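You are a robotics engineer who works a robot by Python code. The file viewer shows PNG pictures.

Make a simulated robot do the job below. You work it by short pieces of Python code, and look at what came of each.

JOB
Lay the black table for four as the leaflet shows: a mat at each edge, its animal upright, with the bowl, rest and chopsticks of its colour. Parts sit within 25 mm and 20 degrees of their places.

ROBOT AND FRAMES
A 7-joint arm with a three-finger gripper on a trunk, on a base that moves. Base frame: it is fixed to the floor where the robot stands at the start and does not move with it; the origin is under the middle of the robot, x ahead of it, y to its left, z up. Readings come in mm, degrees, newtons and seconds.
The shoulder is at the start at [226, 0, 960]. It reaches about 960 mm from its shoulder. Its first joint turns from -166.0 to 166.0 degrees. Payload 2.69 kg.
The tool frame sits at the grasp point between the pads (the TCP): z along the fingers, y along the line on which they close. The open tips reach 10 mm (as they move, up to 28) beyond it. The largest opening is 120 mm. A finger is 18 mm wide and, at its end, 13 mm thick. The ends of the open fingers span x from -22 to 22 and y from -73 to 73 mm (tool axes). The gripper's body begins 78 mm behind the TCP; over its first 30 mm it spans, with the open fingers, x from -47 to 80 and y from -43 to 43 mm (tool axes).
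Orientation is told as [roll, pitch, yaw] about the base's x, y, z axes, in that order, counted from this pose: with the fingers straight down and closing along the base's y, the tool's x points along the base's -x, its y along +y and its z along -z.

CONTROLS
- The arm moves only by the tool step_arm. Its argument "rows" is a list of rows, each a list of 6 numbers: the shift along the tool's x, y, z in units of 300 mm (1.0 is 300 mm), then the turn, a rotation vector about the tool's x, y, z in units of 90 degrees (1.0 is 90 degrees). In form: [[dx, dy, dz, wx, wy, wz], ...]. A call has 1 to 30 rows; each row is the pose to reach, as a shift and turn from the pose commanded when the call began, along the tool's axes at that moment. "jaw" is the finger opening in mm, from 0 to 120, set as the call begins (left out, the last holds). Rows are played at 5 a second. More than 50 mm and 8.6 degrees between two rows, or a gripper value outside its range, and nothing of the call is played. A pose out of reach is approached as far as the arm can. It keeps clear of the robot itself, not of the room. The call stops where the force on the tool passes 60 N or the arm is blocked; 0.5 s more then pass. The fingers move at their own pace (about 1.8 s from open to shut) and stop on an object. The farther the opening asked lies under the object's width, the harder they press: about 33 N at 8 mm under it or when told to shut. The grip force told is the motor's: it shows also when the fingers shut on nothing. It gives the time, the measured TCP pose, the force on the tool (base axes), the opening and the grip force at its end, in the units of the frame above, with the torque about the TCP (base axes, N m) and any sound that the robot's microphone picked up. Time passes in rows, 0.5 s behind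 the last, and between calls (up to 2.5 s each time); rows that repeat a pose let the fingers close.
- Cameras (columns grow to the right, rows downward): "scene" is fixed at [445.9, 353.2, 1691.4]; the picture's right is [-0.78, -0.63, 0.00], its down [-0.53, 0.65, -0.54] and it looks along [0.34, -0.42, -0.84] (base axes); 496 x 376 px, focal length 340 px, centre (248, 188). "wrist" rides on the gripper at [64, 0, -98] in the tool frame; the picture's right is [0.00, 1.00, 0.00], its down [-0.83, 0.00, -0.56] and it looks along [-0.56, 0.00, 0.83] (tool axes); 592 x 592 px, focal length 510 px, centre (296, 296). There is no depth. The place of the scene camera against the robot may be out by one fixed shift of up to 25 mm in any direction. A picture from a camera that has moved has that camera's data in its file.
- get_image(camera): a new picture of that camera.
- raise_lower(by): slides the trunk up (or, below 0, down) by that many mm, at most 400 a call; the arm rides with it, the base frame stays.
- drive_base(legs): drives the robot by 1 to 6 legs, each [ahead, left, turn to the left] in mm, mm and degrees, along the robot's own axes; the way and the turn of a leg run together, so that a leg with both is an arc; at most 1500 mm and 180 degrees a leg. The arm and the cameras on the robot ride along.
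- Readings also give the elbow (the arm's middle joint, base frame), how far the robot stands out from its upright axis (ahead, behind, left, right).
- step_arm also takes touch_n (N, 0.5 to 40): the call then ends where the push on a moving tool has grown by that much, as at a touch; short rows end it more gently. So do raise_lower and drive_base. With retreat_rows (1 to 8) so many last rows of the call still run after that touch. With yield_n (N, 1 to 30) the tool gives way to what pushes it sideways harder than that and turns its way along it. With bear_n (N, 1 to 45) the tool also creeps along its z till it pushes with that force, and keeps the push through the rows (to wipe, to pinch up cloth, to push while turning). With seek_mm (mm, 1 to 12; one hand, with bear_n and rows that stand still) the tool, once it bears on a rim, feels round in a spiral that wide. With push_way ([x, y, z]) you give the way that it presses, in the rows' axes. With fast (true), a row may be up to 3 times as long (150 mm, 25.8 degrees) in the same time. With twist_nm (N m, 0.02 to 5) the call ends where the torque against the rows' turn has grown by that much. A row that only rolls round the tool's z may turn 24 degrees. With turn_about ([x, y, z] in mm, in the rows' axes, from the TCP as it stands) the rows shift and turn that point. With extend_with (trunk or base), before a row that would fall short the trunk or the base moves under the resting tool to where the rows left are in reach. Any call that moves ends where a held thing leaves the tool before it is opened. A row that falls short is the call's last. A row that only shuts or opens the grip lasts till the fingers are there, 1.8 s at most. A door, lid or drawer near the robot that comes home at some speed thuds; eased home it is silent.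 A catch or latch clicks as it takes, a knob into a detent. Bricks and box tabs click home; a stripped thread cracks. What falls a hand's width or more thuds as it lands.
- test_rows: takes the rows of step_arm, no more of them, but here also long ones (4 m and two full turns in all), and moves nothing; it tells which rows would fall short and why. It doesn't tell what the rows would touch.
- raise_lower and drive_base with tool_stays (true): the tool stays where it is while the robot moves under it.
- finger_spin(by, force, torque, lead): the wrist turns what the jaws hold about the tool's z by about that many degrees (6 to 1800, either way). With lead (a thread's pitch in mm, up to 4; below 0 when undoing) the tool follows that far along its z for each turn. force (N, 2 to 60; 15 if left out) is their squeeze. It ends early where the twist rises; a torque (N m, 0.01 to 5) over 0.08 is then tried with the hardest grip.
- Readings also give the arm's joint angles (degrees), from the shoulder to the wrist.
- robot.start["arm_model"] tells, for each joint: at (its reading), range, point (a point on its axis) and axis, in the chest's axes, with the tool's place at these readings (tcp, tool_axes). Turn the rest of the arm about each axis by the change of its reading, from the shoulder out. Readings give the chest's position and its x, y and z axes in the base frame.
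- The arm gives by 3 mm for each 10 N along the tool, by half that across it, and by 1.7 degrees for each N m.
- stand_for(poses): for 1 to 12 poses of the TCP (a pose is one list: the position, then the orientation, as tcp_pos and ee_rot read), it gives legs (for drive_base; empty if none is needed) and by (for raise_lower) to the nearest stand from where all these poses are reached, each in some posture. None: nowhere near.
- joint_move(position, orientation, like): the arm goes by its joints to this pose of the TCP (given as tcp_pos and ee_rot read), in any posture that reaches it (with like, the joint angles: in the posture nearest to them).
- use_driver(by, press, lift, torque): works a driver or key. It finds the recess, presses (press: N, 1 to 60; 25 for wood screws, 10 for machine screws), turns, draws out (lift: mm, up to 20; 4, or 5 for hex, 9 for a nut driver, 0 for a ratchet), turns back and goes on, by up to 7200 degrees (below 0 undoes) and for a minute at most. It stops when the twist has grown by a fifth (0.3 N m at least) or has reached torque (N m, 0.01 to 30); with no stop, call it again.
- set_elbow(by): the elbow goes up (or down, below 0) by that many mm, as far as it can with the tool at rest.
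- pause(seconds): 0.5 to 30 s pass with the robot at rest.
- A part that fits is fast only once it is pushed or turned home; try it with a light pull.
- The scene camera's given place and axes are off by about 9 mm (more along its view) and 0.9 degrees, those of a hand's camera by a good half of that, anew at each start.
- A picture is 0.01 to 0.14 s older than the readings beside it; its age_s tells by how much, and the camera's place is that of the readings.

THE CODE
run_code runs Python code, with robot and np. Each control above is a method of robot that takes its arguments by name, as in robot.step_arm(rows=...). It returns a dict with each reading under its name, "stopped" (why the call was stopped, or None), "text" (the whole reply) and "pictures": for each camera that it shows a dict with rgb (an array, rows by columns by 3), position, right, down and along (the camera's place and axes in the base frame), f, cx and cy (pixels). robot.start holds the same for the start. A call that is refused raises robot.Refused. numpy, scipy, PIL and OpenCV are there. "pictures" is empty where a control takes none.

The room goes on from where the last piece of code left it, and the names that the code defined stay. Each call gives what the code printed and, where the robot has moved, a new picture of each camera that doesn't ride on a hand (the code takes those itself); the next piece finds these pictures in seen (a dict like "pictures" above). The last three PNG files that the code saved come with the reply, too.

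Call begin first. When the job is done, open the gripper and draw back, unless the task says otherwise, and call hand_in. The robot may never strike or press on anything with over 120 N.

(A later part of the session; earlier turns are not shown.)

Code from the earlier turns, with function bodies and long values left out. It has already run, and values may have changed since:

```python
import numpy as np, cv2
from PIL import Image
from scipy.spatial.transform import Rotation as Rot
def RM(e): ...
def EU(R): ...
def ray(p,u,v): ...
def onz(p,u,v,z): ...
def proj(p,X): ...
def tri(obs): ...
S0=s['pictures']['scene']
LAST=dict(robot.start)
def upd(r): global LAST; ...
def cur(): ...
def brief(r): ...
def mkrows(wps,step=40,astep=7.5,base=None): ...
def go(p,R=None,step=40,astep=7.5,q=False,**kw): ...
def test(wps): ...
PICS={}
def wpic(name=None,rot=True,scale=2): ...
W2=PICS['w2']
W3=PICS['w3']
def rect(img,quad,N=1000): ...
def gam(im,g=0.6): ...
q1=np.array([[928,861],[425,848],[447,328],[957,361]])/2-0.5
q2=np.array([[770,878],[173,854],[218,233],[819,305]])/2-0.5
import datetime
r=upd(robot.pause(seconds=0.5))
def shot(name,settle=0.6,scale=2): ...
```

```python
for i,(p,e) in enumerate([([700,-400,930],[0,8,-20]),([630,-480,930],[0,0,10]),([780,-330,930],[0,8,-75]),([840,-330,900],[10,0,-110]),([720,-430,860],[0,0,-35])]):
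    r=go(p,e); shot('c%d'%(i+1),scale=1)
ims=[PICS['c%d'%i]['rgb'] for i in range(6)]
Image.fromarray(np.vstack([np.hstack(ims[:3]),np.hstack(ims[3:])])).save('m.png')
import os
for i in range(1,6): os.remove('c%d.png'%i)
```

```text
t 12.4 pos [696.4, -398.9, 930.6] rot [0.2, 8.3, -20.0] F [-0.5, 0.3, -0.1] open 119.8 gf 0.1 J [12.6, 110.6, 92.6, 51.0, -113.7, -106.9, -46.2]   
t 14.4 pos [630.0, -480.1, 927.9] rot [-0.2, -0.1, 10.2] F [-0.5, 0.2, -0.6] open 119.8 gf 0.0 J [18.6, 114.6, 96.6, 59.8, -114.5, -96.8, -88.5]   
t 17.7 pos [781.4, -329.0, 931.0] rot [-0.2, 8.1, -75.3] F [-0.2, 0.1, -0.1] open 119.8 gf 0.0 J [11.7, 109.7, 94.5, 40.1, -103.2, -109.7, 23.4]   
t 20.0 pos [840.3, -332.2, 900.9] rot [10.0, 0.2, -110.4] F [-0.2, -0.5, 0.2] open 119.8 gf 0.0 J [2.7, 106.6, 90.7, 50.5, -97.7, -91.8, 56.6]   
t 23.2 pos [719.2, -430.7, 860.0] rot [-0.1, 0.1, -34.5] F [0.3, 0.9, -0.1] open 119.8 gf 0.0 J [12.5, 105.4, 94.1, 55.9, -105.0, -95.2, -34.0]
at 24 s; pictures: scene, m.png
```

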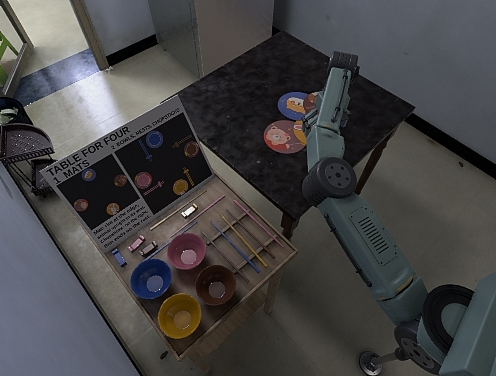

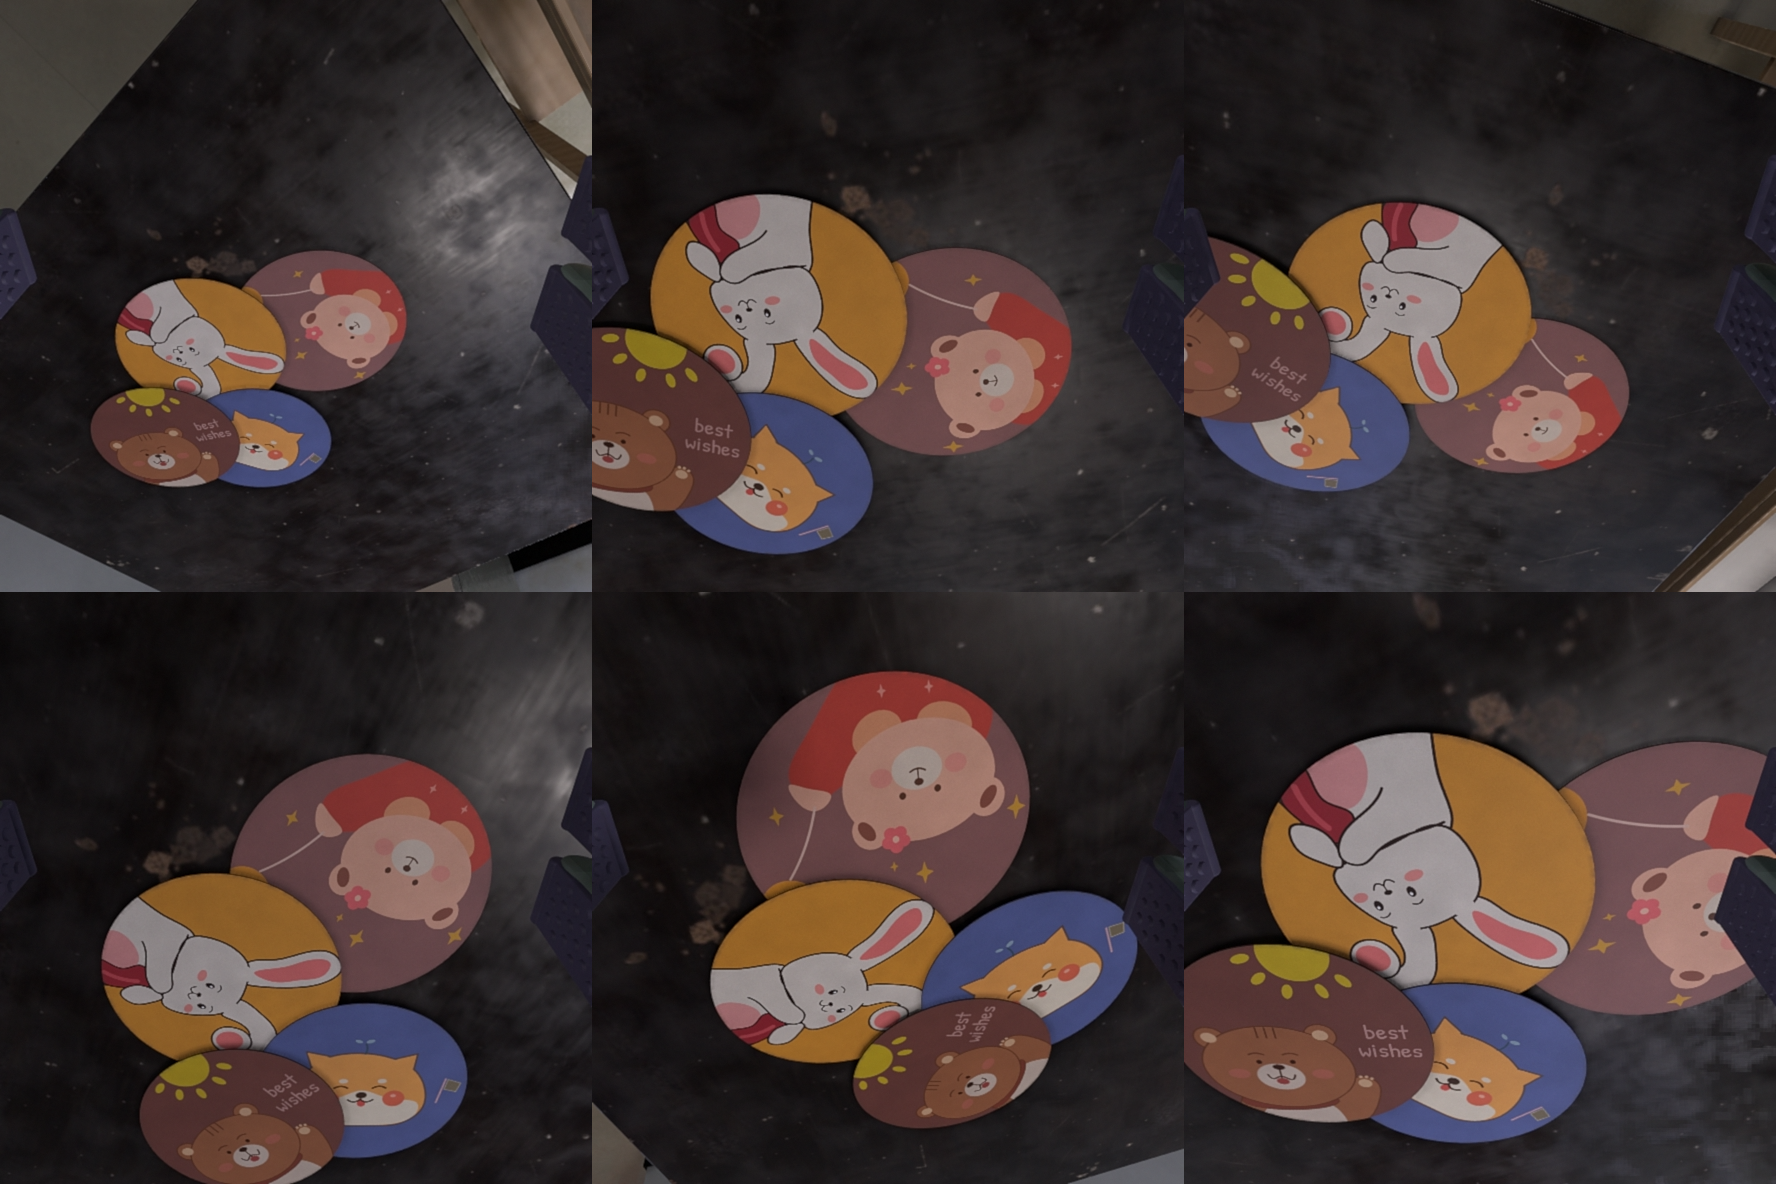

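```python
from scipy.optimize import least_squares
def ortho(p,x0,x1,y0,y1,z,res=0.5,ang=0,org=(0,0)):
    # picture: up=+x', left=+y' in frame (org,ang)
    xs=np.arange(x1,x0,-res);ys=np.arange(y1,y0,-res)
    X,Y=np.meshgrid(xs,ys,indexing='ij')
    c,s_=np.cos(np.radians(ang)),np.sin(np.radians(ang))
    P=np.stack([org[0]+c*X-s_*Y,org[1]+s_*X+c*Y,np.full_like(X,z)],-1)
    uv=proj(p,P).astype(np.float32)
    bad=((P-p['position'])@p['along'])<=1
    uv[bad]=-10
    return cv2.remap(p['rgb'],uv[...,0]-0.5,uv[...,1]-0.5,cv2.INTER_CUBIC),uv
sift=cv2.SIFT_create(contrastThreshold=0.015)
def feats(p,box,z,res=0.6):
    im,uv=ortho(p,*box,z,res)
    g=cv2.cvtColor(gam(im,0.7),cv2.COLOR_RGB2GRAY)
    m=((uv[...,0]>5)&(uv[...,0]<587)&(uv[...,1]>5)&(uv[...,1]<587)).astype(np.uint8)
    k,d=sift.detectAndCompute(g,m)
    pts=np.array([a.pt for a in k],np.float32)-0.25
    px=np.stack([cv2.remap(uv[...,j],pts[:,0][None],pts[:,1][None],cv2.INTER_LINEAR)[0] for j in (0,1)],-1)
    return pts,px,d
names=['c%d'%i for i in range(6)]
F={n:feats(PICS[n],(600,1150,-800,-200),750) for n in names}
bf=cv2.BFMatcher()
pairs=[]
for i,a in enumerate(names):
    for b in names[i+1:]:
        m=[x for x,y in bf.knnMatch(F[a][2],F[b][2],k=2) if x.distance<0.75*y.distance]
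        A=np.array([F[a][0][x.queryIdx] for x in m]);B=np.array([F[b][0][x.trainIdx] for x in m])
        H,inl=cv2.findHomography(A,B,cv2.RANSAC,6.0)
        m=[x for x,k in zip(m,inl.ravel()) if k]
        pairs.append((a,b,np.array([F[a][1][x.queryIdx] for x in m]),np.array([F[b][1][x.trainIdx] for x in m])))
        print(a,b,len(m),end='; ')
def corr(p,x):
    Rg=np.stack([p['right'],p['down'],p['along']],1)
    U,_,Vt=np.linalg.svd(Rg);Rg=U@Vt
    Rt=Rg@Rot.from_rotvec(np.radians(x[3:6])).as_matrix()
    q=dict(p);q['position']=p['position']+Rg@x[:3];q['right'],q['down'],q['along']=Rt.T
    if len(x)>6: q['f']=p['f']*(1+x[6]/100)
    return q
def rays(p,uv):
    d=p['along'][None]+p['right'][None]*(uv[:,:1]-p['cx'])/p['f']+p['down'][None]*(uv[:,1:]-p['cy'])/p['f']
    return d/np.linalg.norm(d,axis=1,keepdims=True)
def mid(pa,pb,ua,ub):
    da,db=rays(pa,ua),rays(pb,ub);w0=pa['position']-pb['position']
    b=(da*db).sum(1);d=da@w0;e=db@w0;den=1-b*b
    s_=(b*e-d)/den;t=(e-b*d)/den
    A=pa['position']+da*s_[:,None];B=pb['position']+db*t[:,None]
    return (A+B)/2,A-B
def res(x):
    out=[]
    C={n:corr(PICS[n],x[:6]) for n in names}
    for a,b,ua,ub in pairs:
        da,db=rays(C[a],ua),rays(C[b],ub)
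        z=x[6]
        A=C[a]['position']+da*((z-C[a]['position'][2])/da[:,2])[:,None]
        B=C[b]['position']+db*((z-C[b]['position'][2])/db[:,2])[:,None]
        X,dd=mid(C[a],C[b],ua,ub)
        out+= [dd.ravel(),(X[:,2]-z)*0.15]
    out.append(x[:3]/5*2);out.append(x[3:6]/0.5*2)
    return np.concatenate(out)
x0=np.r_[np.zeros(6),750]
print('\nrms0',np.sqrt(np.mean(res(x0)**2)))
so=least_squares(res,x0,loss='soft_l1',f_scale=0.5);print(so.x.round(2),np.sqrt(np.mean(so.fun**2)),np.median(abs(so.fun)))
CAL=so.x[:6]
for a,b,ua,ub in pairs:
    X,dd=mid(corr(PICS[a],CAL),corr(PICS[b],CAL),ua,ub);print(a,b,np.percentile(X[:,2],[10,50,90]).round(1),np.median(np.linalg.norm(dd,axis=1)).round(2))
```

```text
c0 c1 235; c0 c2 214; c0 c3 308; c0 c4 316; c0 c5 179; c1 c2 341; c1 c3 348; c1 c4 275; c1 c5 332; c2 c3 259; c2 c4 209; c2 c5 246; c3 c4 402; c3 c5 260; c4 c5 227; 
rms0 1.2146073949934044
[ 2.4000e-01  7.1400e+00  5.1800e+00  3.6000e-01  2.1000e-01 -3.6000e-01
  7.5164e+02] 0.3879970737145875 0.2130616944395456
c0 c1 [748.7 751.7 754.4] 0.64
c0 c2 [749.1 751.1 753.2] 0.23
c0 c3 [747.4 752.1 756.6] 0.45
c0 c4 [748.1 751.2 753.5] 0.29
c0 c5 [749.4 751.5 754. ] 0.19
c1 c2 [748.5 750.8 752.9] 0.94
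c1 c3 [750.3 752.6 755. ] 0.81
c1 c4 [749.1 751.  753.1] 0.43
c1 c5 [753.3 756.1 758.6] 0.13
c2 c3 [750.4 752.2 754.4] 0.44
c2 c4 [749.6 751.6 753.5] 0.45
c2 c5 [748.1 751.3 753.4] 0.1
c3 c4 [747.  749.5 751.7] 0.45
c3 c5 [750.9 752.7 755. ] 0.3
c4 c5 [749.9 751.4 753.5] 0.35
at 24 s; pictures: none, as the robot has not moved
```

```python
def C(n): return corr(PICS[n] if isinstance(n,str) else n,CAL)
def grid(im,x0,x1,y0,y1,res,step=50):
    im=np.ascontiguousarray(im.copy())
    for x in np.arange(np.ceil(x0/step)*step,x1,step):
        v=int(round((x1-x)/res));cv2.line(im,(0,v),(12,v),(0,255,0),1);cv2.putText(im,str(int(x)),(14,v+4),0,0.4,(0,255,0),1)
        for y in np.arange(np.ceil(y0/step)*step,y1,step):
            u=int(round((y1-y)/res));cv2.drawMarker(im,(u,v),(0,255,0),cv2.MARKER_CROSS,5,1)
    for y in np.arange(np.ceil(y0/step)*step,y1,step):
        u=int(round((y1-y)/res));cv2.putText(im,str(int(y)),(u-14,12),0,0.4,(0,255,0),1)
    return im
def oview(n,x0,x1,y0,y1,z,res=0.5,fn='o.png',step=50,g=0.7,**kw):
    im,_=ortho(C(n),x0,x1,y0,y1,z,res,**kw)
    im=grid(gam(im,g),x0,x1,y0,y1,res,step)
    if fn: Image.fromarray(im).save(fn)
    return im
oview('c3',700,1080,-700,-330,752,0.33)
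r=go([600,-350,1080],[0,-5,-35]);shot('t1')
r=go([700,-200,1080],[0,-12,-10]);shot('t2')
```

```text
t 25.6 pos [601.1, -345.2, 1080.3] rot [-0.4, -5.0, -34.8] F [0.5, 0.6, -1.1] open 119.8 gf 0.1 J [-3.8, 120.9, 69.8, 77.8, -114.8, -110.0, -49.4]   
t 27.6 pos [701.0, -200.8, 1080.2] rot [-0.3, -12.0, -10.0] F [0.5, -0.3, -0.8] open 119.8 gf 0.0 J [-25.5, 119.5, 66.4, 83.5, -108.6, -107.1, -56.7]
at 28 s; pictures: scene, o.png, t1.png, t2.png
```

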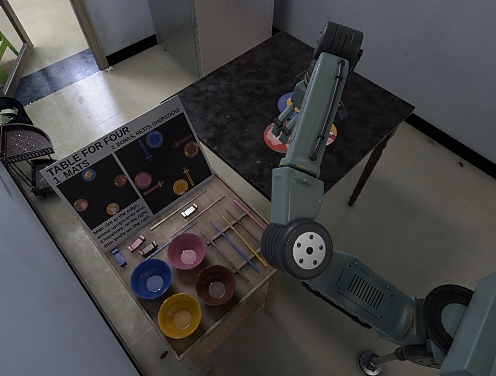

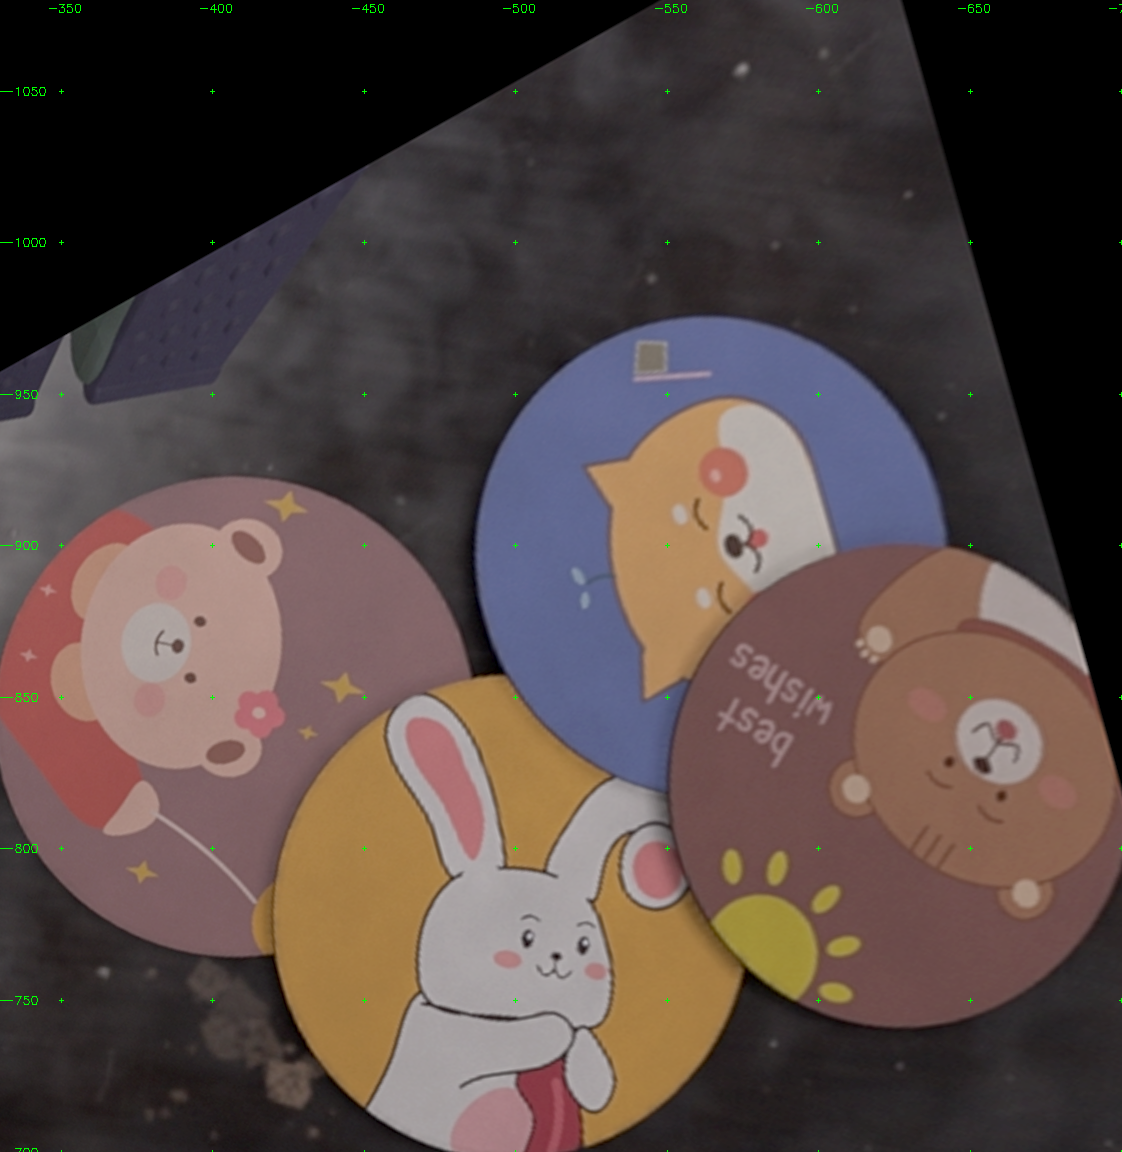

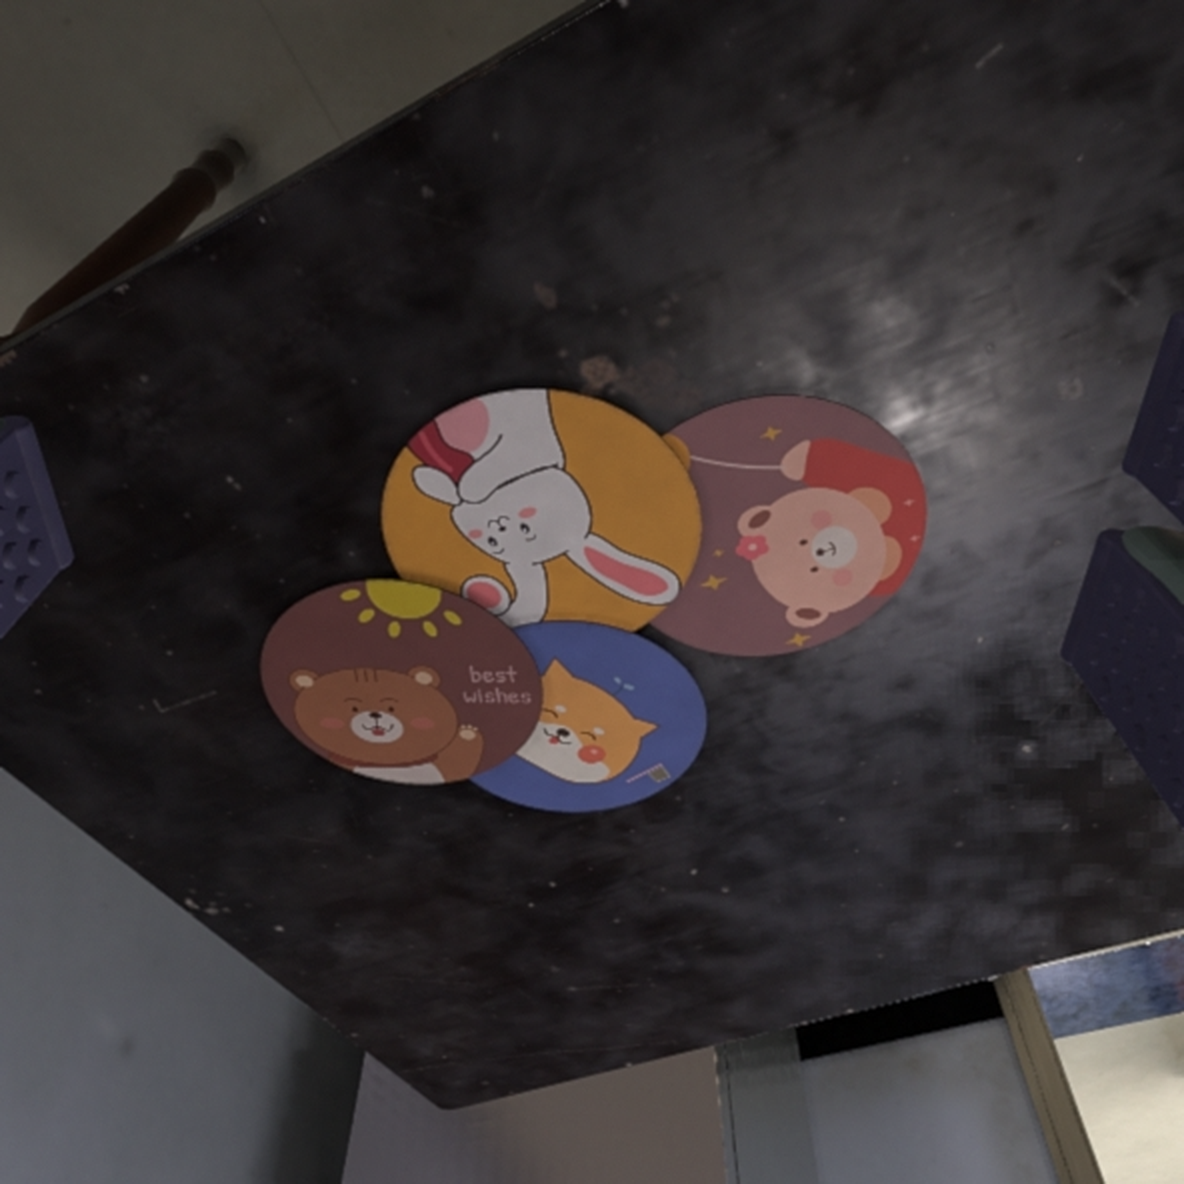

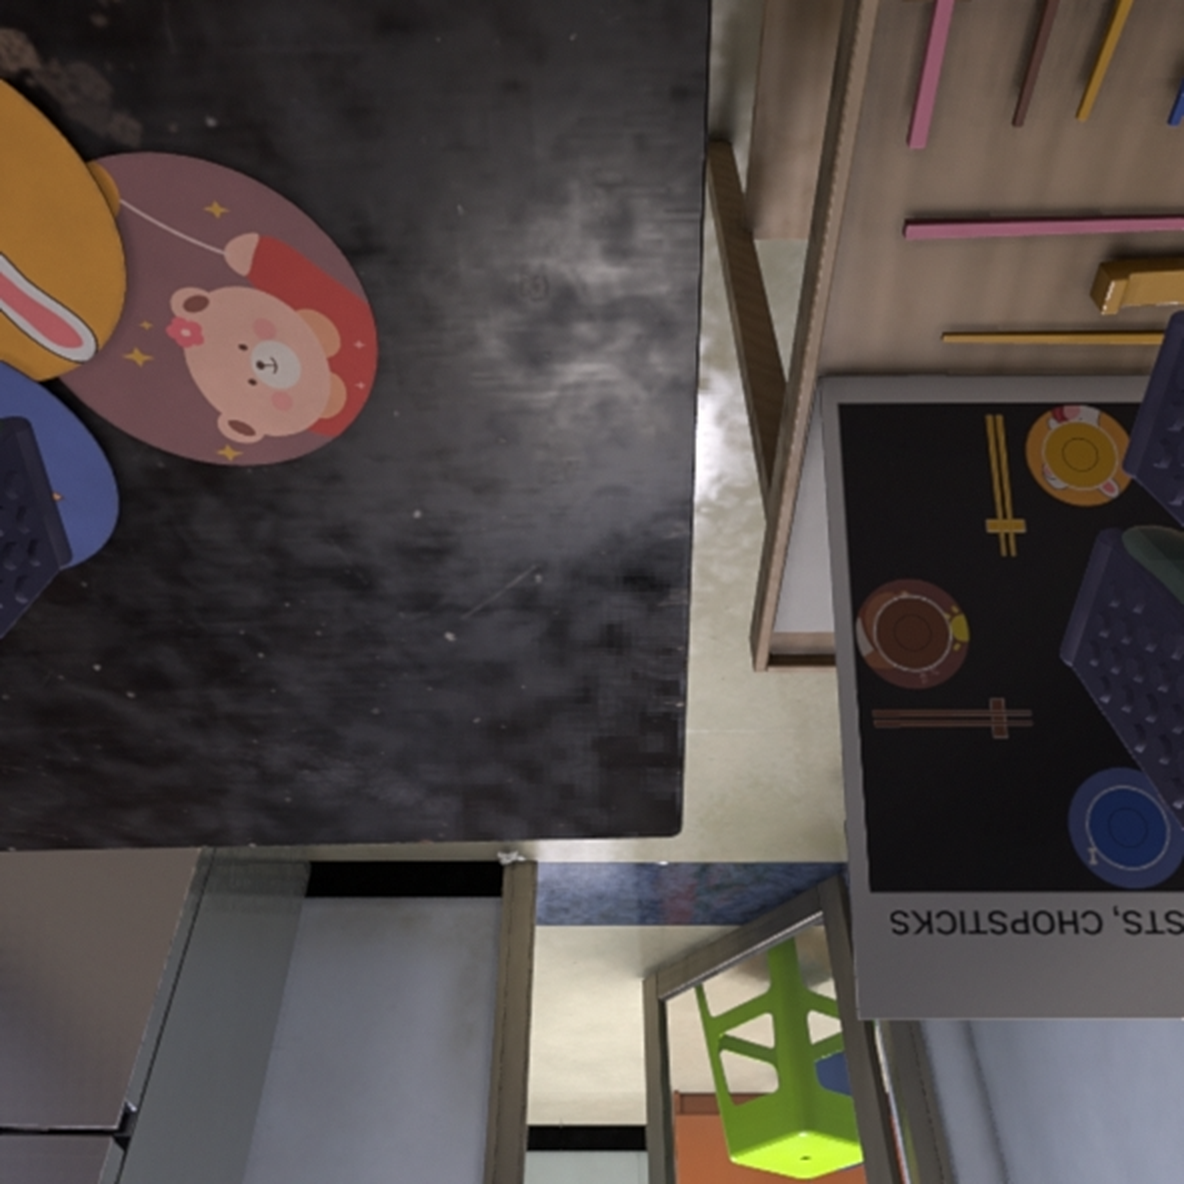

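```python
ZT=749
E=dict(near=[('t1',612,0),('t1',0,350),('c0',392,0),('c0',37,415)],right=[('t1',0,768),('t1',438,1105),('c0',0,1030),('c0',320,1184)],
 far=[('t1',452,1108),('t1',1184,932),('t2',0,850),('t2',672,835)],left=[('t2',709,0),('t2',682,820),('c0',885,0),('c0',1145,395)])
EP={k:np.array([onz(C(n),u/2,v/2,ZT)[:2] for n,u,v in L]) for k,L in E.items()}
def rs(x):
    c,s_=np.cos(np.radians(x[2])),np.sin(np.radians(x[2]));ex=np.array([c,s_]);ey=np.array([-s_,c])
    return np.r_[(EP['near']-x[:2])@ex+x[3]/2,(EP['far']-x[:2])@ex-x[3]/2,(EP['left']-x[:2])@ey-x[4]/2,(EP['right']-x[:2])@ey+x[4]/2]
so=least_squares(rs,[950,-520,-7,700,700]);print(so.x.round(1),so.fun.round(1))
TC=so.x[:2];TA=so.x[2]
ims=[oview(n,-400,400,-400,400,ZT,1.0,fn=None,ang=TA,org=TC) for n in ('t1','t2')]
Image.fromarray(np.hstack(ims)).save('o.png')
```

```text
[ 929.9 -544.3   -7.1  702.7  708.1] [ 1.4 -1.  -0.5  0.2 -2.6  4.6  0.5 -2.5 -1.4 -0.9  0.6  1.7 -1.6  3.4
 -1.9  0.1]
at 28 s; pictures: o.png
```

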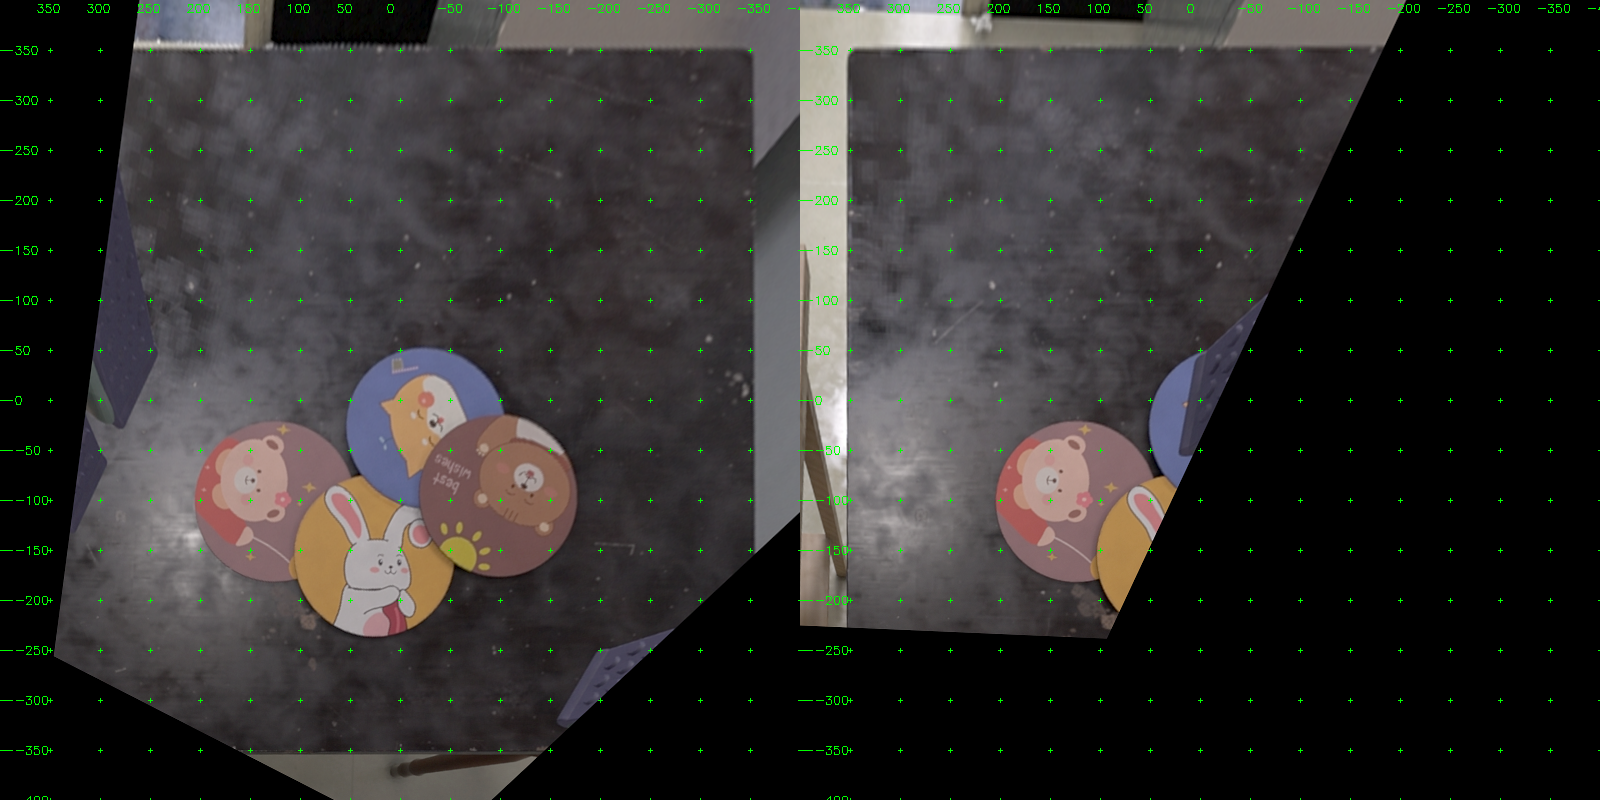

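```python
ZT=750
P1=gam(rect(W3['rgb'],q1,1400),0.6)   # 0.5 mm/px, up=+x', left=+y'
LC=dict(yellow=(-267,0),blue=(267,0),pink=(0,267),brown=(0,-267))
def lab(im):
    a=cv2.cvtColor(cv2.GaussianBlur(im,(0,0),1.5),cv2.COLOR_RGB2LAB).astype(np.float32);return a
TPL={}
for k,(x,y) in LC.items():
    TPL[k]=cv2.getRectSubPix(P1,(340,340),(700-2*y-0.5,700-2*x-0.5))
def register(n,k,guess,z=752,tpl=None,occl=(),arange=range(0,360,10),rad=74):
    # returns table-frame centre and the turn (CCW) of the mat relative to the template
    T=lab(TPL[k] if tpl is None else tpl)
    im,uv=ortho(C(n),guess[0]-120,guess[0]+120,guess[1]-120,guess[1]+120,z,0.5,ang=TA,org=TC)
    I=lab(gam(im,0.7));ok=((uv>2)&(uv<590)).all(-1).astype(np.float32)
    vv,uu=np.mgrid[0:340:3,0:340:3];dx=(169.5-vv)/2;dy=(169.5-uu)/2;m=np.hypot(dx,dy)<rad
    dx,dy=dx[m],dy[m];tv=T[vv[m],uu[m]]
    def cost(q):
        c,s_=np.cos(np.radians(q[2])),np.sin(np.radians(q[2]))
        X=q[0]+c*dx-s_*dy;Y=q[1]+s_*dx+c*dy
        v=((guess[0]+120-X)*2).astype(np.float32)[None];u=((guess[1]+120-Y)*2).astype(np.float32)[None]
        iv=cv2.remap(I,u,v,cv2.INTER_LINEAR)[0];w=cv2.remap(ok,u,v,cv2.INTER_LINEAR)[0]>0.99
        for o in occl: w&=np.hypot(X-o[0],Y-o[1])>(o[2] if len(o)>2 else 83)
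        if w.sum()<200: return 1
        a=iv[w]-iv[w].mean(0);b=tv[w]-tv[w].mean(0)
        return -(a*b).sum()/np.sqrt((a*a).sum()*(b*b).sum())
    from scipy.optimize import minimize
    cands=sorted([(cost([guess[0]+i,guess[1]+j,a]),guess[0]+i,guess[1]+j,a) for a in arange for i in (-12,-6,0,6,12) for j in (-12,-6,0,6,12)])[:3]
    best=min((minimize(cost,c[1:],method='Nelder-Mead',options=dict(initial_simplex=np.array(c[1:])+np.vstack([np.zeros(3),np.eye(3)*4]),xatol=0.05,fatol=1e-5)) for c in cands),key=lambda o:o.fun)
    q=best.x.copy();q[2]=(q[2]+180)%360-180
    return q.round(1),round(-best.fun,3)
M0=dict(pink=(-101,126),yellow=(-157,27),blue=(-27,-26),brown=(-96,-98))
oc=dict(pink=['yellow'],yellow=['blue','brown'],blue=['brown'],brown=[])
for k in M0:
    for n in ('c0','c3','t1'):
        print(k,n,register(n,k,M0[k],occl=[M0[j] for j in oc[k]]))
Image.fromarray(np.hstack([TPL[k] for k in TPL])).save('o.png')
```

```text
pink c0 (array([-101.3,  127.3,  173.5]), np.float64(0.975))
pink c3 (array([-100.8,  126.1,  173.2]), np.float64(0.969))
pink t1 (array([-101.6,  126.9,  173.2]), np.float64(0.977))
yellow c0 (array([-157.9,   26.9,   -1.9]), np.float64(0.941))
yellow c3 (array([-157.6,   26.2,   -1.8]), np.float64(0.934))
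yellow t1 (array([-157.9,   26.9,   -1.9]), np.float64(0.936))
blue c0 (array([ -29.6,  -22.7, -101.7]), np.float64(0.977))
blue c3 (array([ -30.2,  -23.3, -101.5]), np.float64(0.971))
blue t1 (array([ -29.6,  -22.6, -101.9]), np.float64(0.979))
brown c0 (array([-97.8, -97.7,  50.1]), np.float64(0.96))
brown c3 (array([-98.5, -97.9,  50.3]), np.float64(0.951))
brown t1 (array([-98. , -97.2,  49.7]), np.float64(0.964))
at 28 s; pictures: o.png
```

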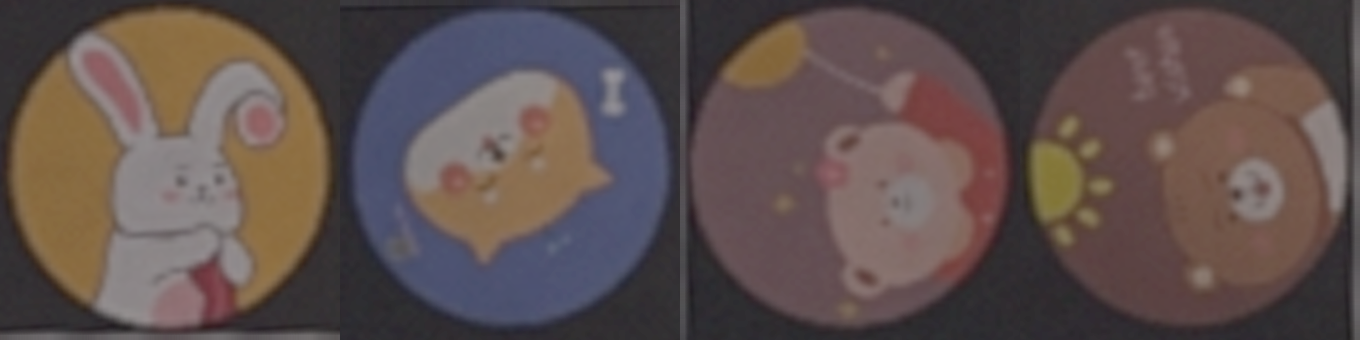

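```python
def TW(x,y,z=None):
    c,s_=np.cos(np.radians(TA)),np.sin(np.radians(TA))
    return np.array([TC[0]+c*x-s_*y,TC[1]+s_*x+c*y]+([] if z is None else [z]))
def WT(p):
    c,s_=np.cos(np.radians(TA)),np.sin(np.radians(TA));d=np.array(p[:2])-TC
    return np.array([c*d[0]+s_*d[1],-s_*d[0]+c*d[1]])
SP=[(TW(350,-350,750),(845/3,92/3)),(TW(-350,-350,750),(1246/3,322/3)),(TW(-350,350,750),(886/3,657/3)),(TW(350,350,750),(480/3,305/3)),
(np.array([1133.6,260.5,987.8]),(119/3,513/3)),(np.array([982.9,282.5,735]),(315/3,757/3)),(np.array([904,-61.8,733.8]),(620/3,572/3)),(np.array([941.7,148.7,733]),(452/3,689/3))]
def rs(x):
    q=corr(S0,x);return np.r_[np.concatenate([proj(q,X)-uv for X,uv in SP]),x[:3]/30,x[3:]/2]
so=least_squares(rs,np.zeros(6));print(so.x.round(1),so.fun.round(1));SCAL=so.x
SC=corr(S0,SCAL)
print('foot',onz(SC,1110/3,1090/3,20),onz(SC,1190/3,1062/3,100))
print('table leg feet',onz(SC,1052/3,612/3,0),WT(onz(SC,1052/3,612/3,0)))
print('right wall base',[WT(onz(SC,u/3,v/3,0)).round() for u,v in [(1215,365),(1487,545)]])
print('left wall base',[onz(SC,u/3,v/3,0).round() for u,v in [(430,1120),(140,690)]])
print('tray corners',[onz(SC,u/3,v/3,750).round() for u,v in [(538,1080),(896,755)]])
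for P in ([list(TW(267,0,775))+[0,0,TA]],[list(TW(267,0,775))+[0,0,TA],list(TW(0,-267,775))+[0,0,TA],list(TW(-267,0,775))+[0,0,TA]]):
    print(robot.stand_for(poses=[[float(a) for a in b] for b in P])['text'])
r=go([520,-150,1000],[0,0,-10])
print(r['text'])
p=robot.get_image(camera='scene')['pictures']['scene']
Image.fromarray(gam(p['rgb'][200:376,280:496])).resize((1296,1056),Image.LANCZOS).save('s.png')
```

```text
[25.8  5.1 25.5  0.6  0.5 -0.7] [ 0.9 -0.3 -0.1  0.4 -1.1 -1.2 -1.  -0.2  0.  -0.8  0.9  1.3  0.5  0.7
 -0.   0.2  0.9  0.2  0.9  0.3  0.3 -0.3]
foot [ 114.60235139 -158.23645134   20.        ] [  59.51163149 -237.16281568  100.        ]
table leg feet [ 585.45525226 -828.89182202    0.        ] [-306.93340652 -324.69933258]
right wall base [array([ -168., -1124.]), array([ -815., -1089.])]
left wall base [array([852., 489.,   0.]), array([1771.,  361.,    0.])]
tray corners [array([617., 344., 750.]), array([552., -71., 750.])]
legs: [[375.0, -525.0, 0.0]]
by: 0.0
legs: [[750.0, -1125.0, 0.0], [0.0, 0.0, 15.0]]
by: -100.0
t 29.8 pos [516.4, -150.7, 1000.2] rot [-0.1, -0.7, -10.0] F [0.7, -0.7, -0.6] open 119.8 gf 0.1 J [-41.4, 113.4, 55.9, 119.0, -127.5, -104.7, -79.9]   
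clock: 29.8
tcp_pos: [516.4, -150.7, 1000.2]
ee_rot: [-0.1, -0.7, -10.0]
force: [0.7, -0.7, -0.6]
torque: [0.03, -0.03, -0.03]
opening: 119.8
finger_force: 0.1
joint angles: [-41.4, 113.4, 55.9, 119.0, -127.5, -104.7, -79.9]
elbow: [489.0, 189.3, 1123.9]
joints allow a turn about the tool's z of: [260.0, -100.0]
trunk travel left (down, up): [-537.0, 76.0]
robot x, y, heading: [0.9, -0.4, 0.2]
stands out: [578.0, 306.0, 306.0, 306.0]
chest position: [127.1, -0.3, 959.9]
chest axes: [[1.0, 0.0, 0.0], [0.0, 1.0, 0.0001], [0.0, -0.0001, 1.0]]
at 30 s; pictures: scene, s.png
```

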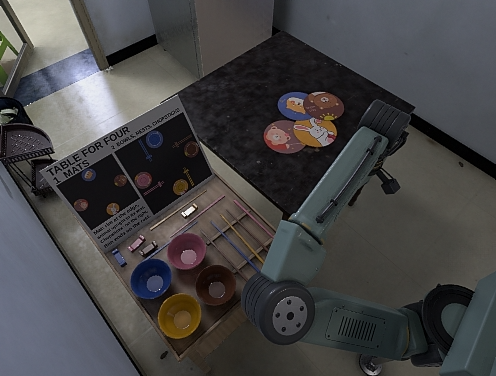

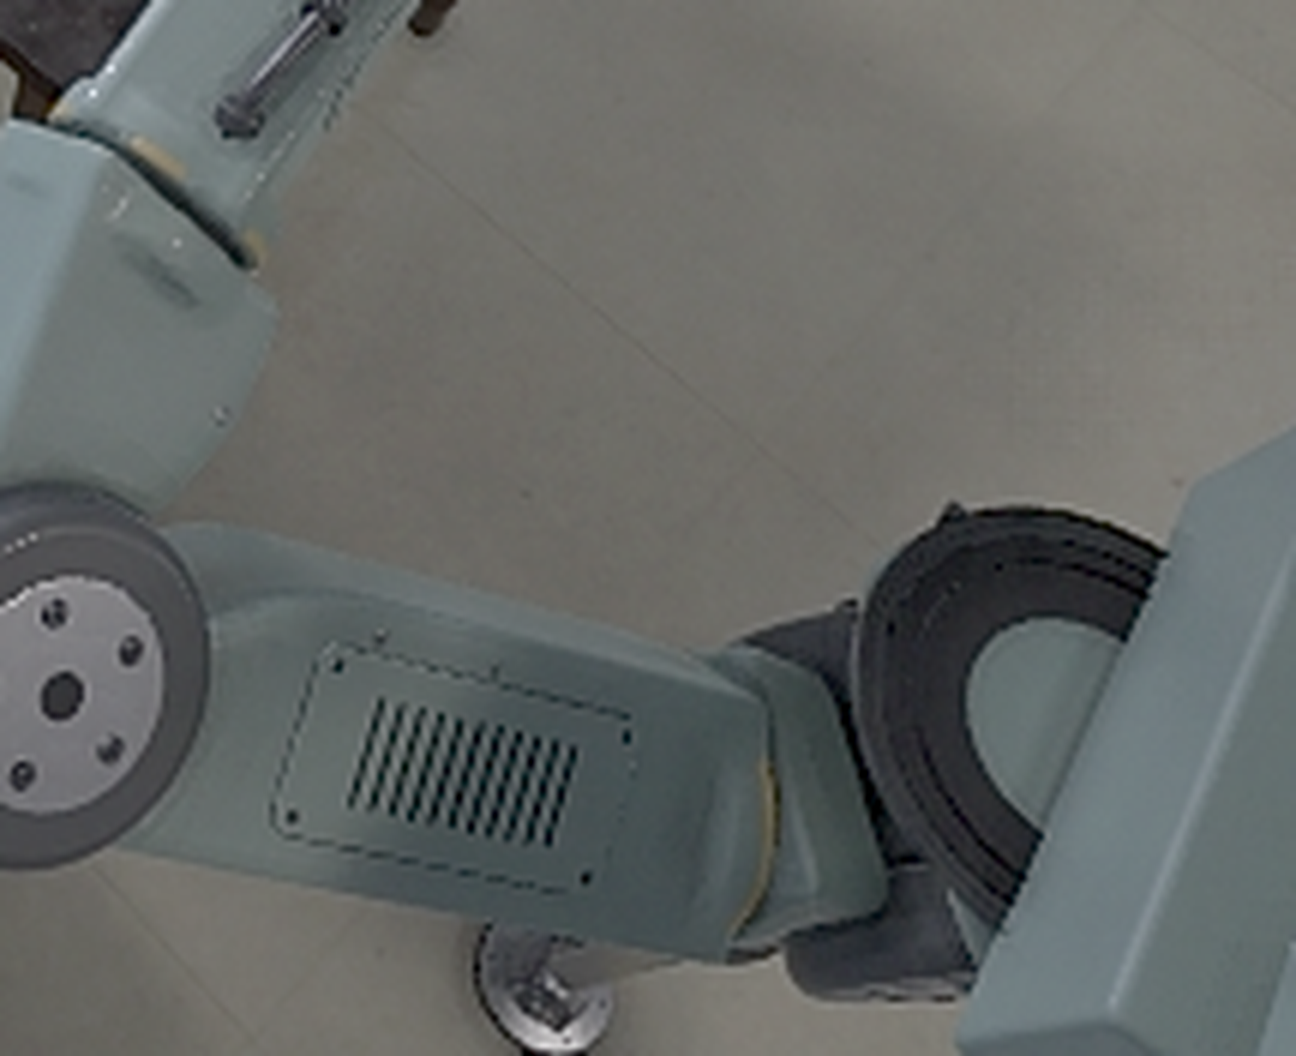

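```python
r=go([560,-200,1000],[0,0,-100]);shot('b1')
r=go([560,-150,1000],[0,0,-170]);shot('b2')
```

```text
t 32.9 pos [563.4, -200.6, 997.8] rot [-0.4, 0.0, -100.0] F [0.4, 0.4, 0.1] open 119.8 gf 0.0 J [-28.5, 109.3, 60.6, 108.2, -119.7, -109.7, 9.9]   
t 35.9 pos [560.3, -150.1, 998.9] rot [-0.1, -0.1, -170.4] F [-0.7, 0.5, 0.9] open 119.8 gf 0.0 J [-37.8, 109.6, 58.1, 112.5, -122.1, -109.4, 84.4]
at 36 s; pictures: scene, b1.png, b2.png
```

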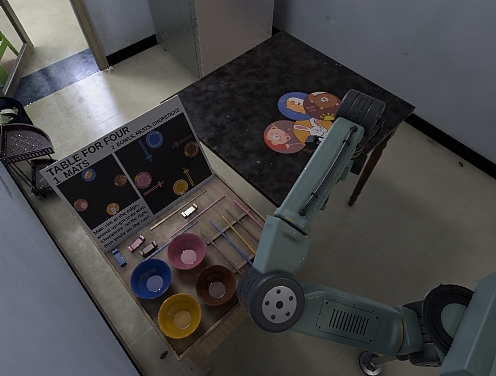

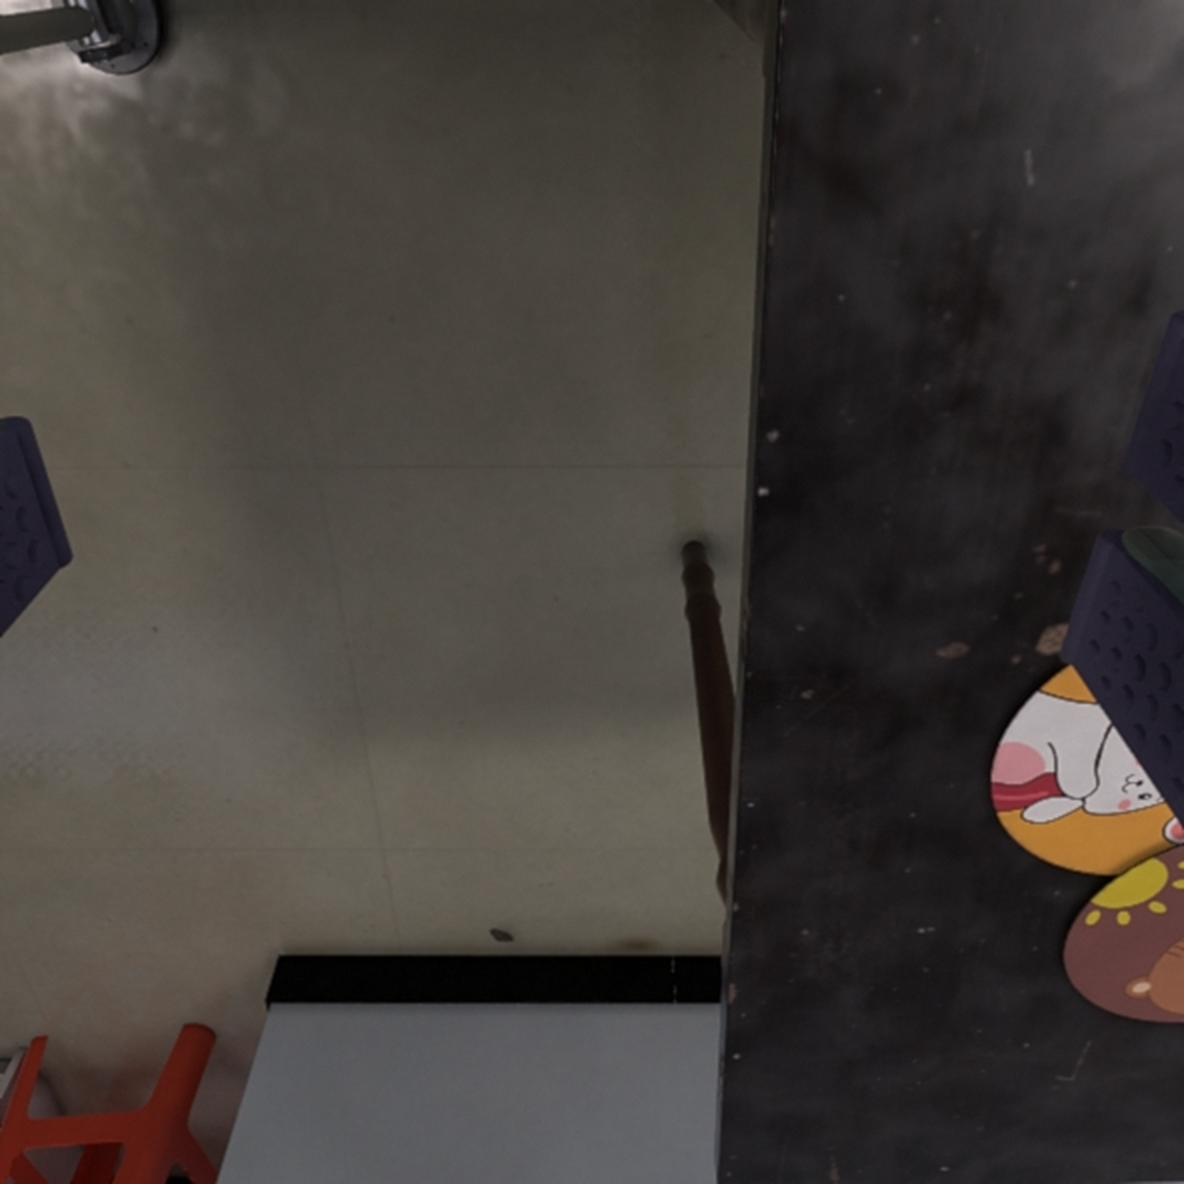

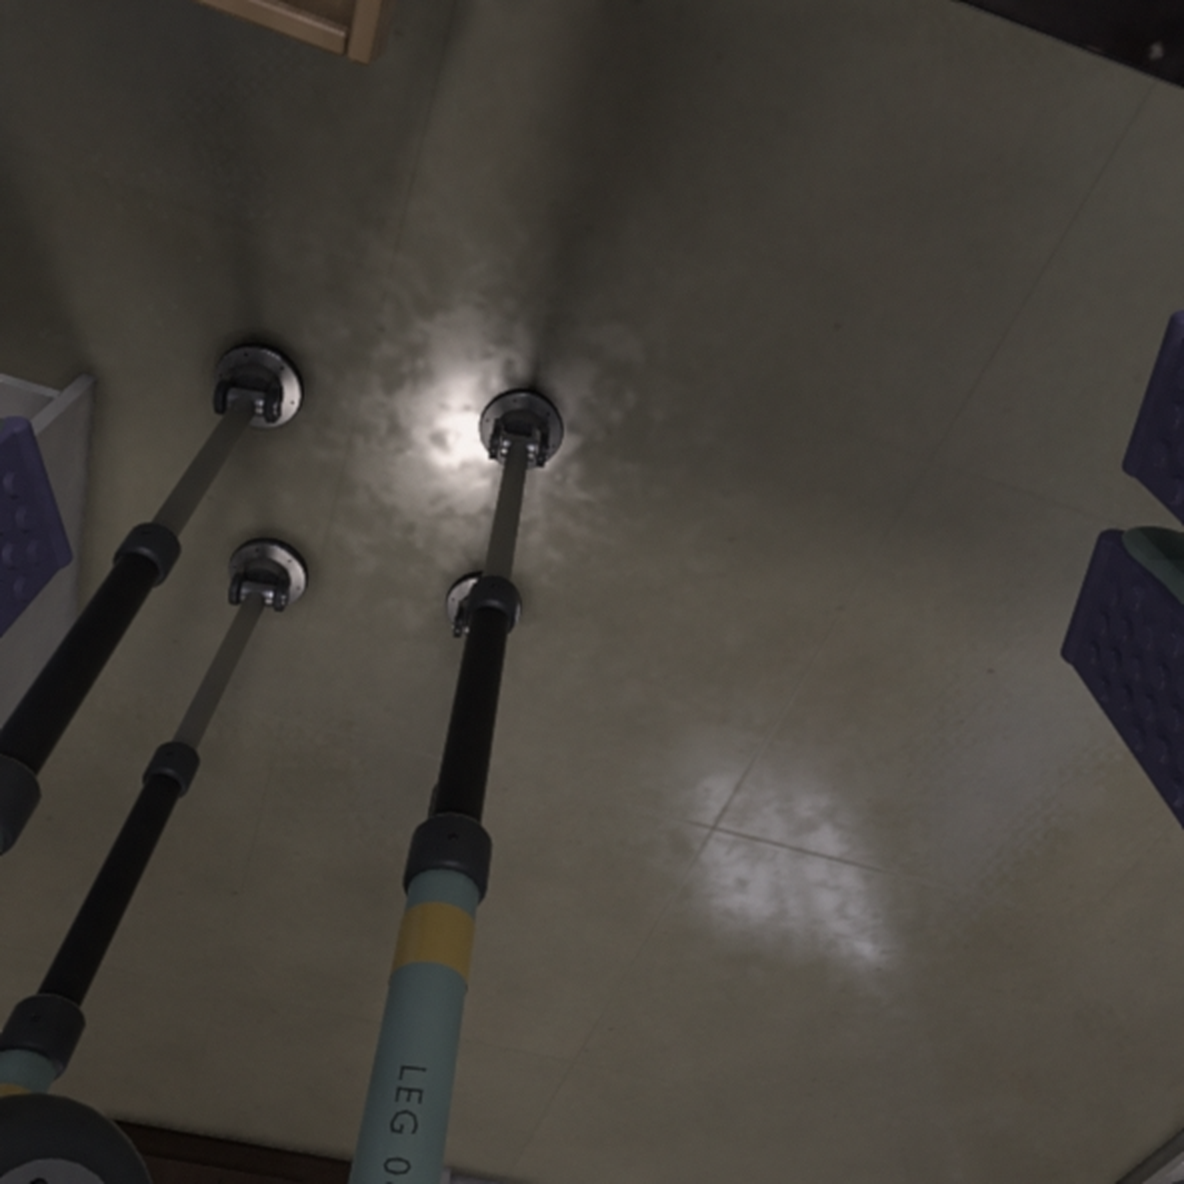

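```python
r=go([560,-150,1000],[0,0,-90],q=True);r=go([600,-100,980],[0,0,0])
def drive_to(xy,h,**kw):
    x,y,th=LAST['robot x, y, heading']
    c,s_=np.cos(np.radians(th)),np.sin(np.radians(th));d=np.array(xy)-[x,y]
    legs=[[float(c*d[0]+s_*d[1]),float(-s_*d[0]+c*d[1]),0.]]
    if abs(h-th)>0.8: legs.append([0.,0.,float(h-th)])
    r=upd(robot.drive_base(legs=legs,**kw));brief(r);b=r['robot x, y, heading'];print('base',b,'table frame',WT(b).round(1),'out',r['stands out'])
    return r
r=drive_to(TW(-740,0),TA);print(r['text'])
```

```text
t 41.9 pos [598.7, -99.5, 979.8] rot [0.0, -0.1, 0.0] F [-0.5, -0.4, 1.0] open 119.8 gf 0.2 J [-49.2, 114.7, 65.0, 111.7, -122.7, -101.7, -71.5]   
t 46.6 pos [769.5, -633.7, 979.2] rot [0.1, -0.1, -7.4] F [0.6, -0.3, 0.0] open 119.8 gf 0.0 J [-49.0, 114.8, 65.1, 111.6, -122.7, -101.7, -71.3]   
base [186.0, -461.1, -7.2] table frame [-748.5   -8.7] out [646.0, 306.0, 306.0, 306.0]
clock: 46.6
tcp_pos: [769.5, -633.7, 979.2]
ee_rot: [0.1, -0.1, -7.4]
force: [0.6, -0.3, 0.0]
torque: [0.01, -0.02, 0.01]
opening: 119.8
finger_force: 0.0
joint angles: [-49.0, 114.8, 65.1, 111.6, -122.7, -101.7, -71.3]
elbow: [669.8, -296.9, 1125.9]
trunk travel left (down, up): [-536.0, 77.0]
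robot x, y, heading: [186.0, -461.1, -7.2]
stands out: [646.0, 306.0, 306.0, 306.0]
chest position: [314.2, -476.3, 959.8]
chest axes: [[0.9922, -0.1246, 0.0001], [0.1246, 0.9922, -0.0002], [-0.0001, 0.0002, 1.0]]
at 47 s; pictures: scene
```

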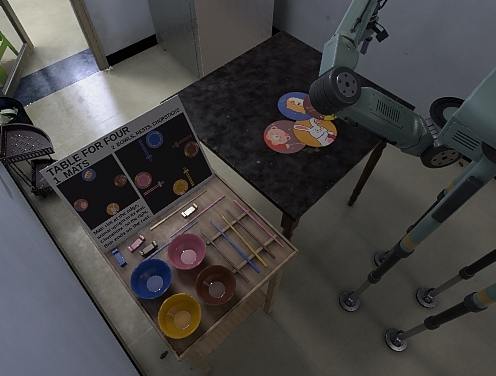

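```python
r=go(TW(-200,-40,930),[0,0,TA]);shot('a0')
for k in M0: print(k,register('a0',k,M0[k],occl=[M0[j] for j in oc[k]]))
r=go(TW(-240,-200,810),[0,0,TA],jaw=80)
r=upd(robot.pause(seconds=0.6));brief(r)
r=go(TW(-240,-200,755),[0,0,TA],step=3,touch_n=3)
r=upd(robot.pause(seconds=0.6));print(r['text'])
shot('a1')
```

```text
t 47.9 pos [725.9, -560.6, 928.9] rot [0.1, -0.1, -6.8] F [0.6, 0.1, -0.4] open 119.8 gf 0.2 J [-63.8, 107.6, 61.8, 127.4, -121.4, -100.1, -71.2]   
pink (array([-71.3, 120.1,  30.8]), np.float64(0.456))
yellow (array([-158.3,   26.9,   -1.8]), np.float64(0.912))
blue (array([ -29.7,  -22.5, -102.2]), np.float64(0.971))
brown (array([-98. , -96.9,  49.9]), np.float64(0.951))
t 50.0 pos [667.4, -715.1, 812.7] rot [0.1, 0.1, -7.3] F [0.2, -0.3, 0.0] open 80.1 gf 0.1 J [-35.2, 106.3, 80.9, 132.9, -108.2, -85.4, -98.2]   
t 50.6 pos [667.8, -715.0, 813.0] rot [-0.3, 0.2, -7.4] F [-0.7, 0.3, 0.2] open 80.1 gf 0.1 J [-35.4, 106.2, 80.8, 132.9, -108.1, -85.3, -98.0]   
t 54.4 pos [666.9, -712.5, 769.9] rot [0.0, -0.2, -6.7] F [0.5, -0.2, 1.0] open 80.1 gf 0.3 J [-34.4, 103.5, 87.2, 134.8, -101.4, -82.6, -100.3] STOP stopped in row 17: the force on the tool changed by as much as was asked; the commanded pose now lies on the row's line, as far along as the tool got 
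clock: 55.0
tcp_pos: [667.7, -710.9, 769.0]
ee_rot: [0.0, -0.2, -6.7]
force: [0.1, -0.1, -0.4]
mean force: [-0.05, 0.35, 0.79]
torque: [-0.04, -0.03, 0.0]
opening: 80.1
finger_force: 0.4
joint angles: [-34.5, 103.5, 87.2, 134.9, -101.4, -82.6, -100.4]
elbow: [739.7, -357.2, 1044.9]
trunk travel left (down, up): [-537.0, 76.0]
robot x, y, heading: [186.0, -461.2, -7.2]
stands out: [602.0, 306.0, 306.0, 306.0]
chest position: [314.2, -476.5, 960.2]
chest axes: [[0.9922, -0.1247, 0.0], [0.1247, 0.9922, 0.0], [0.0, 0.0, 1.0]]
at 56 s; pictures: scene, a0.png, a1.png
```

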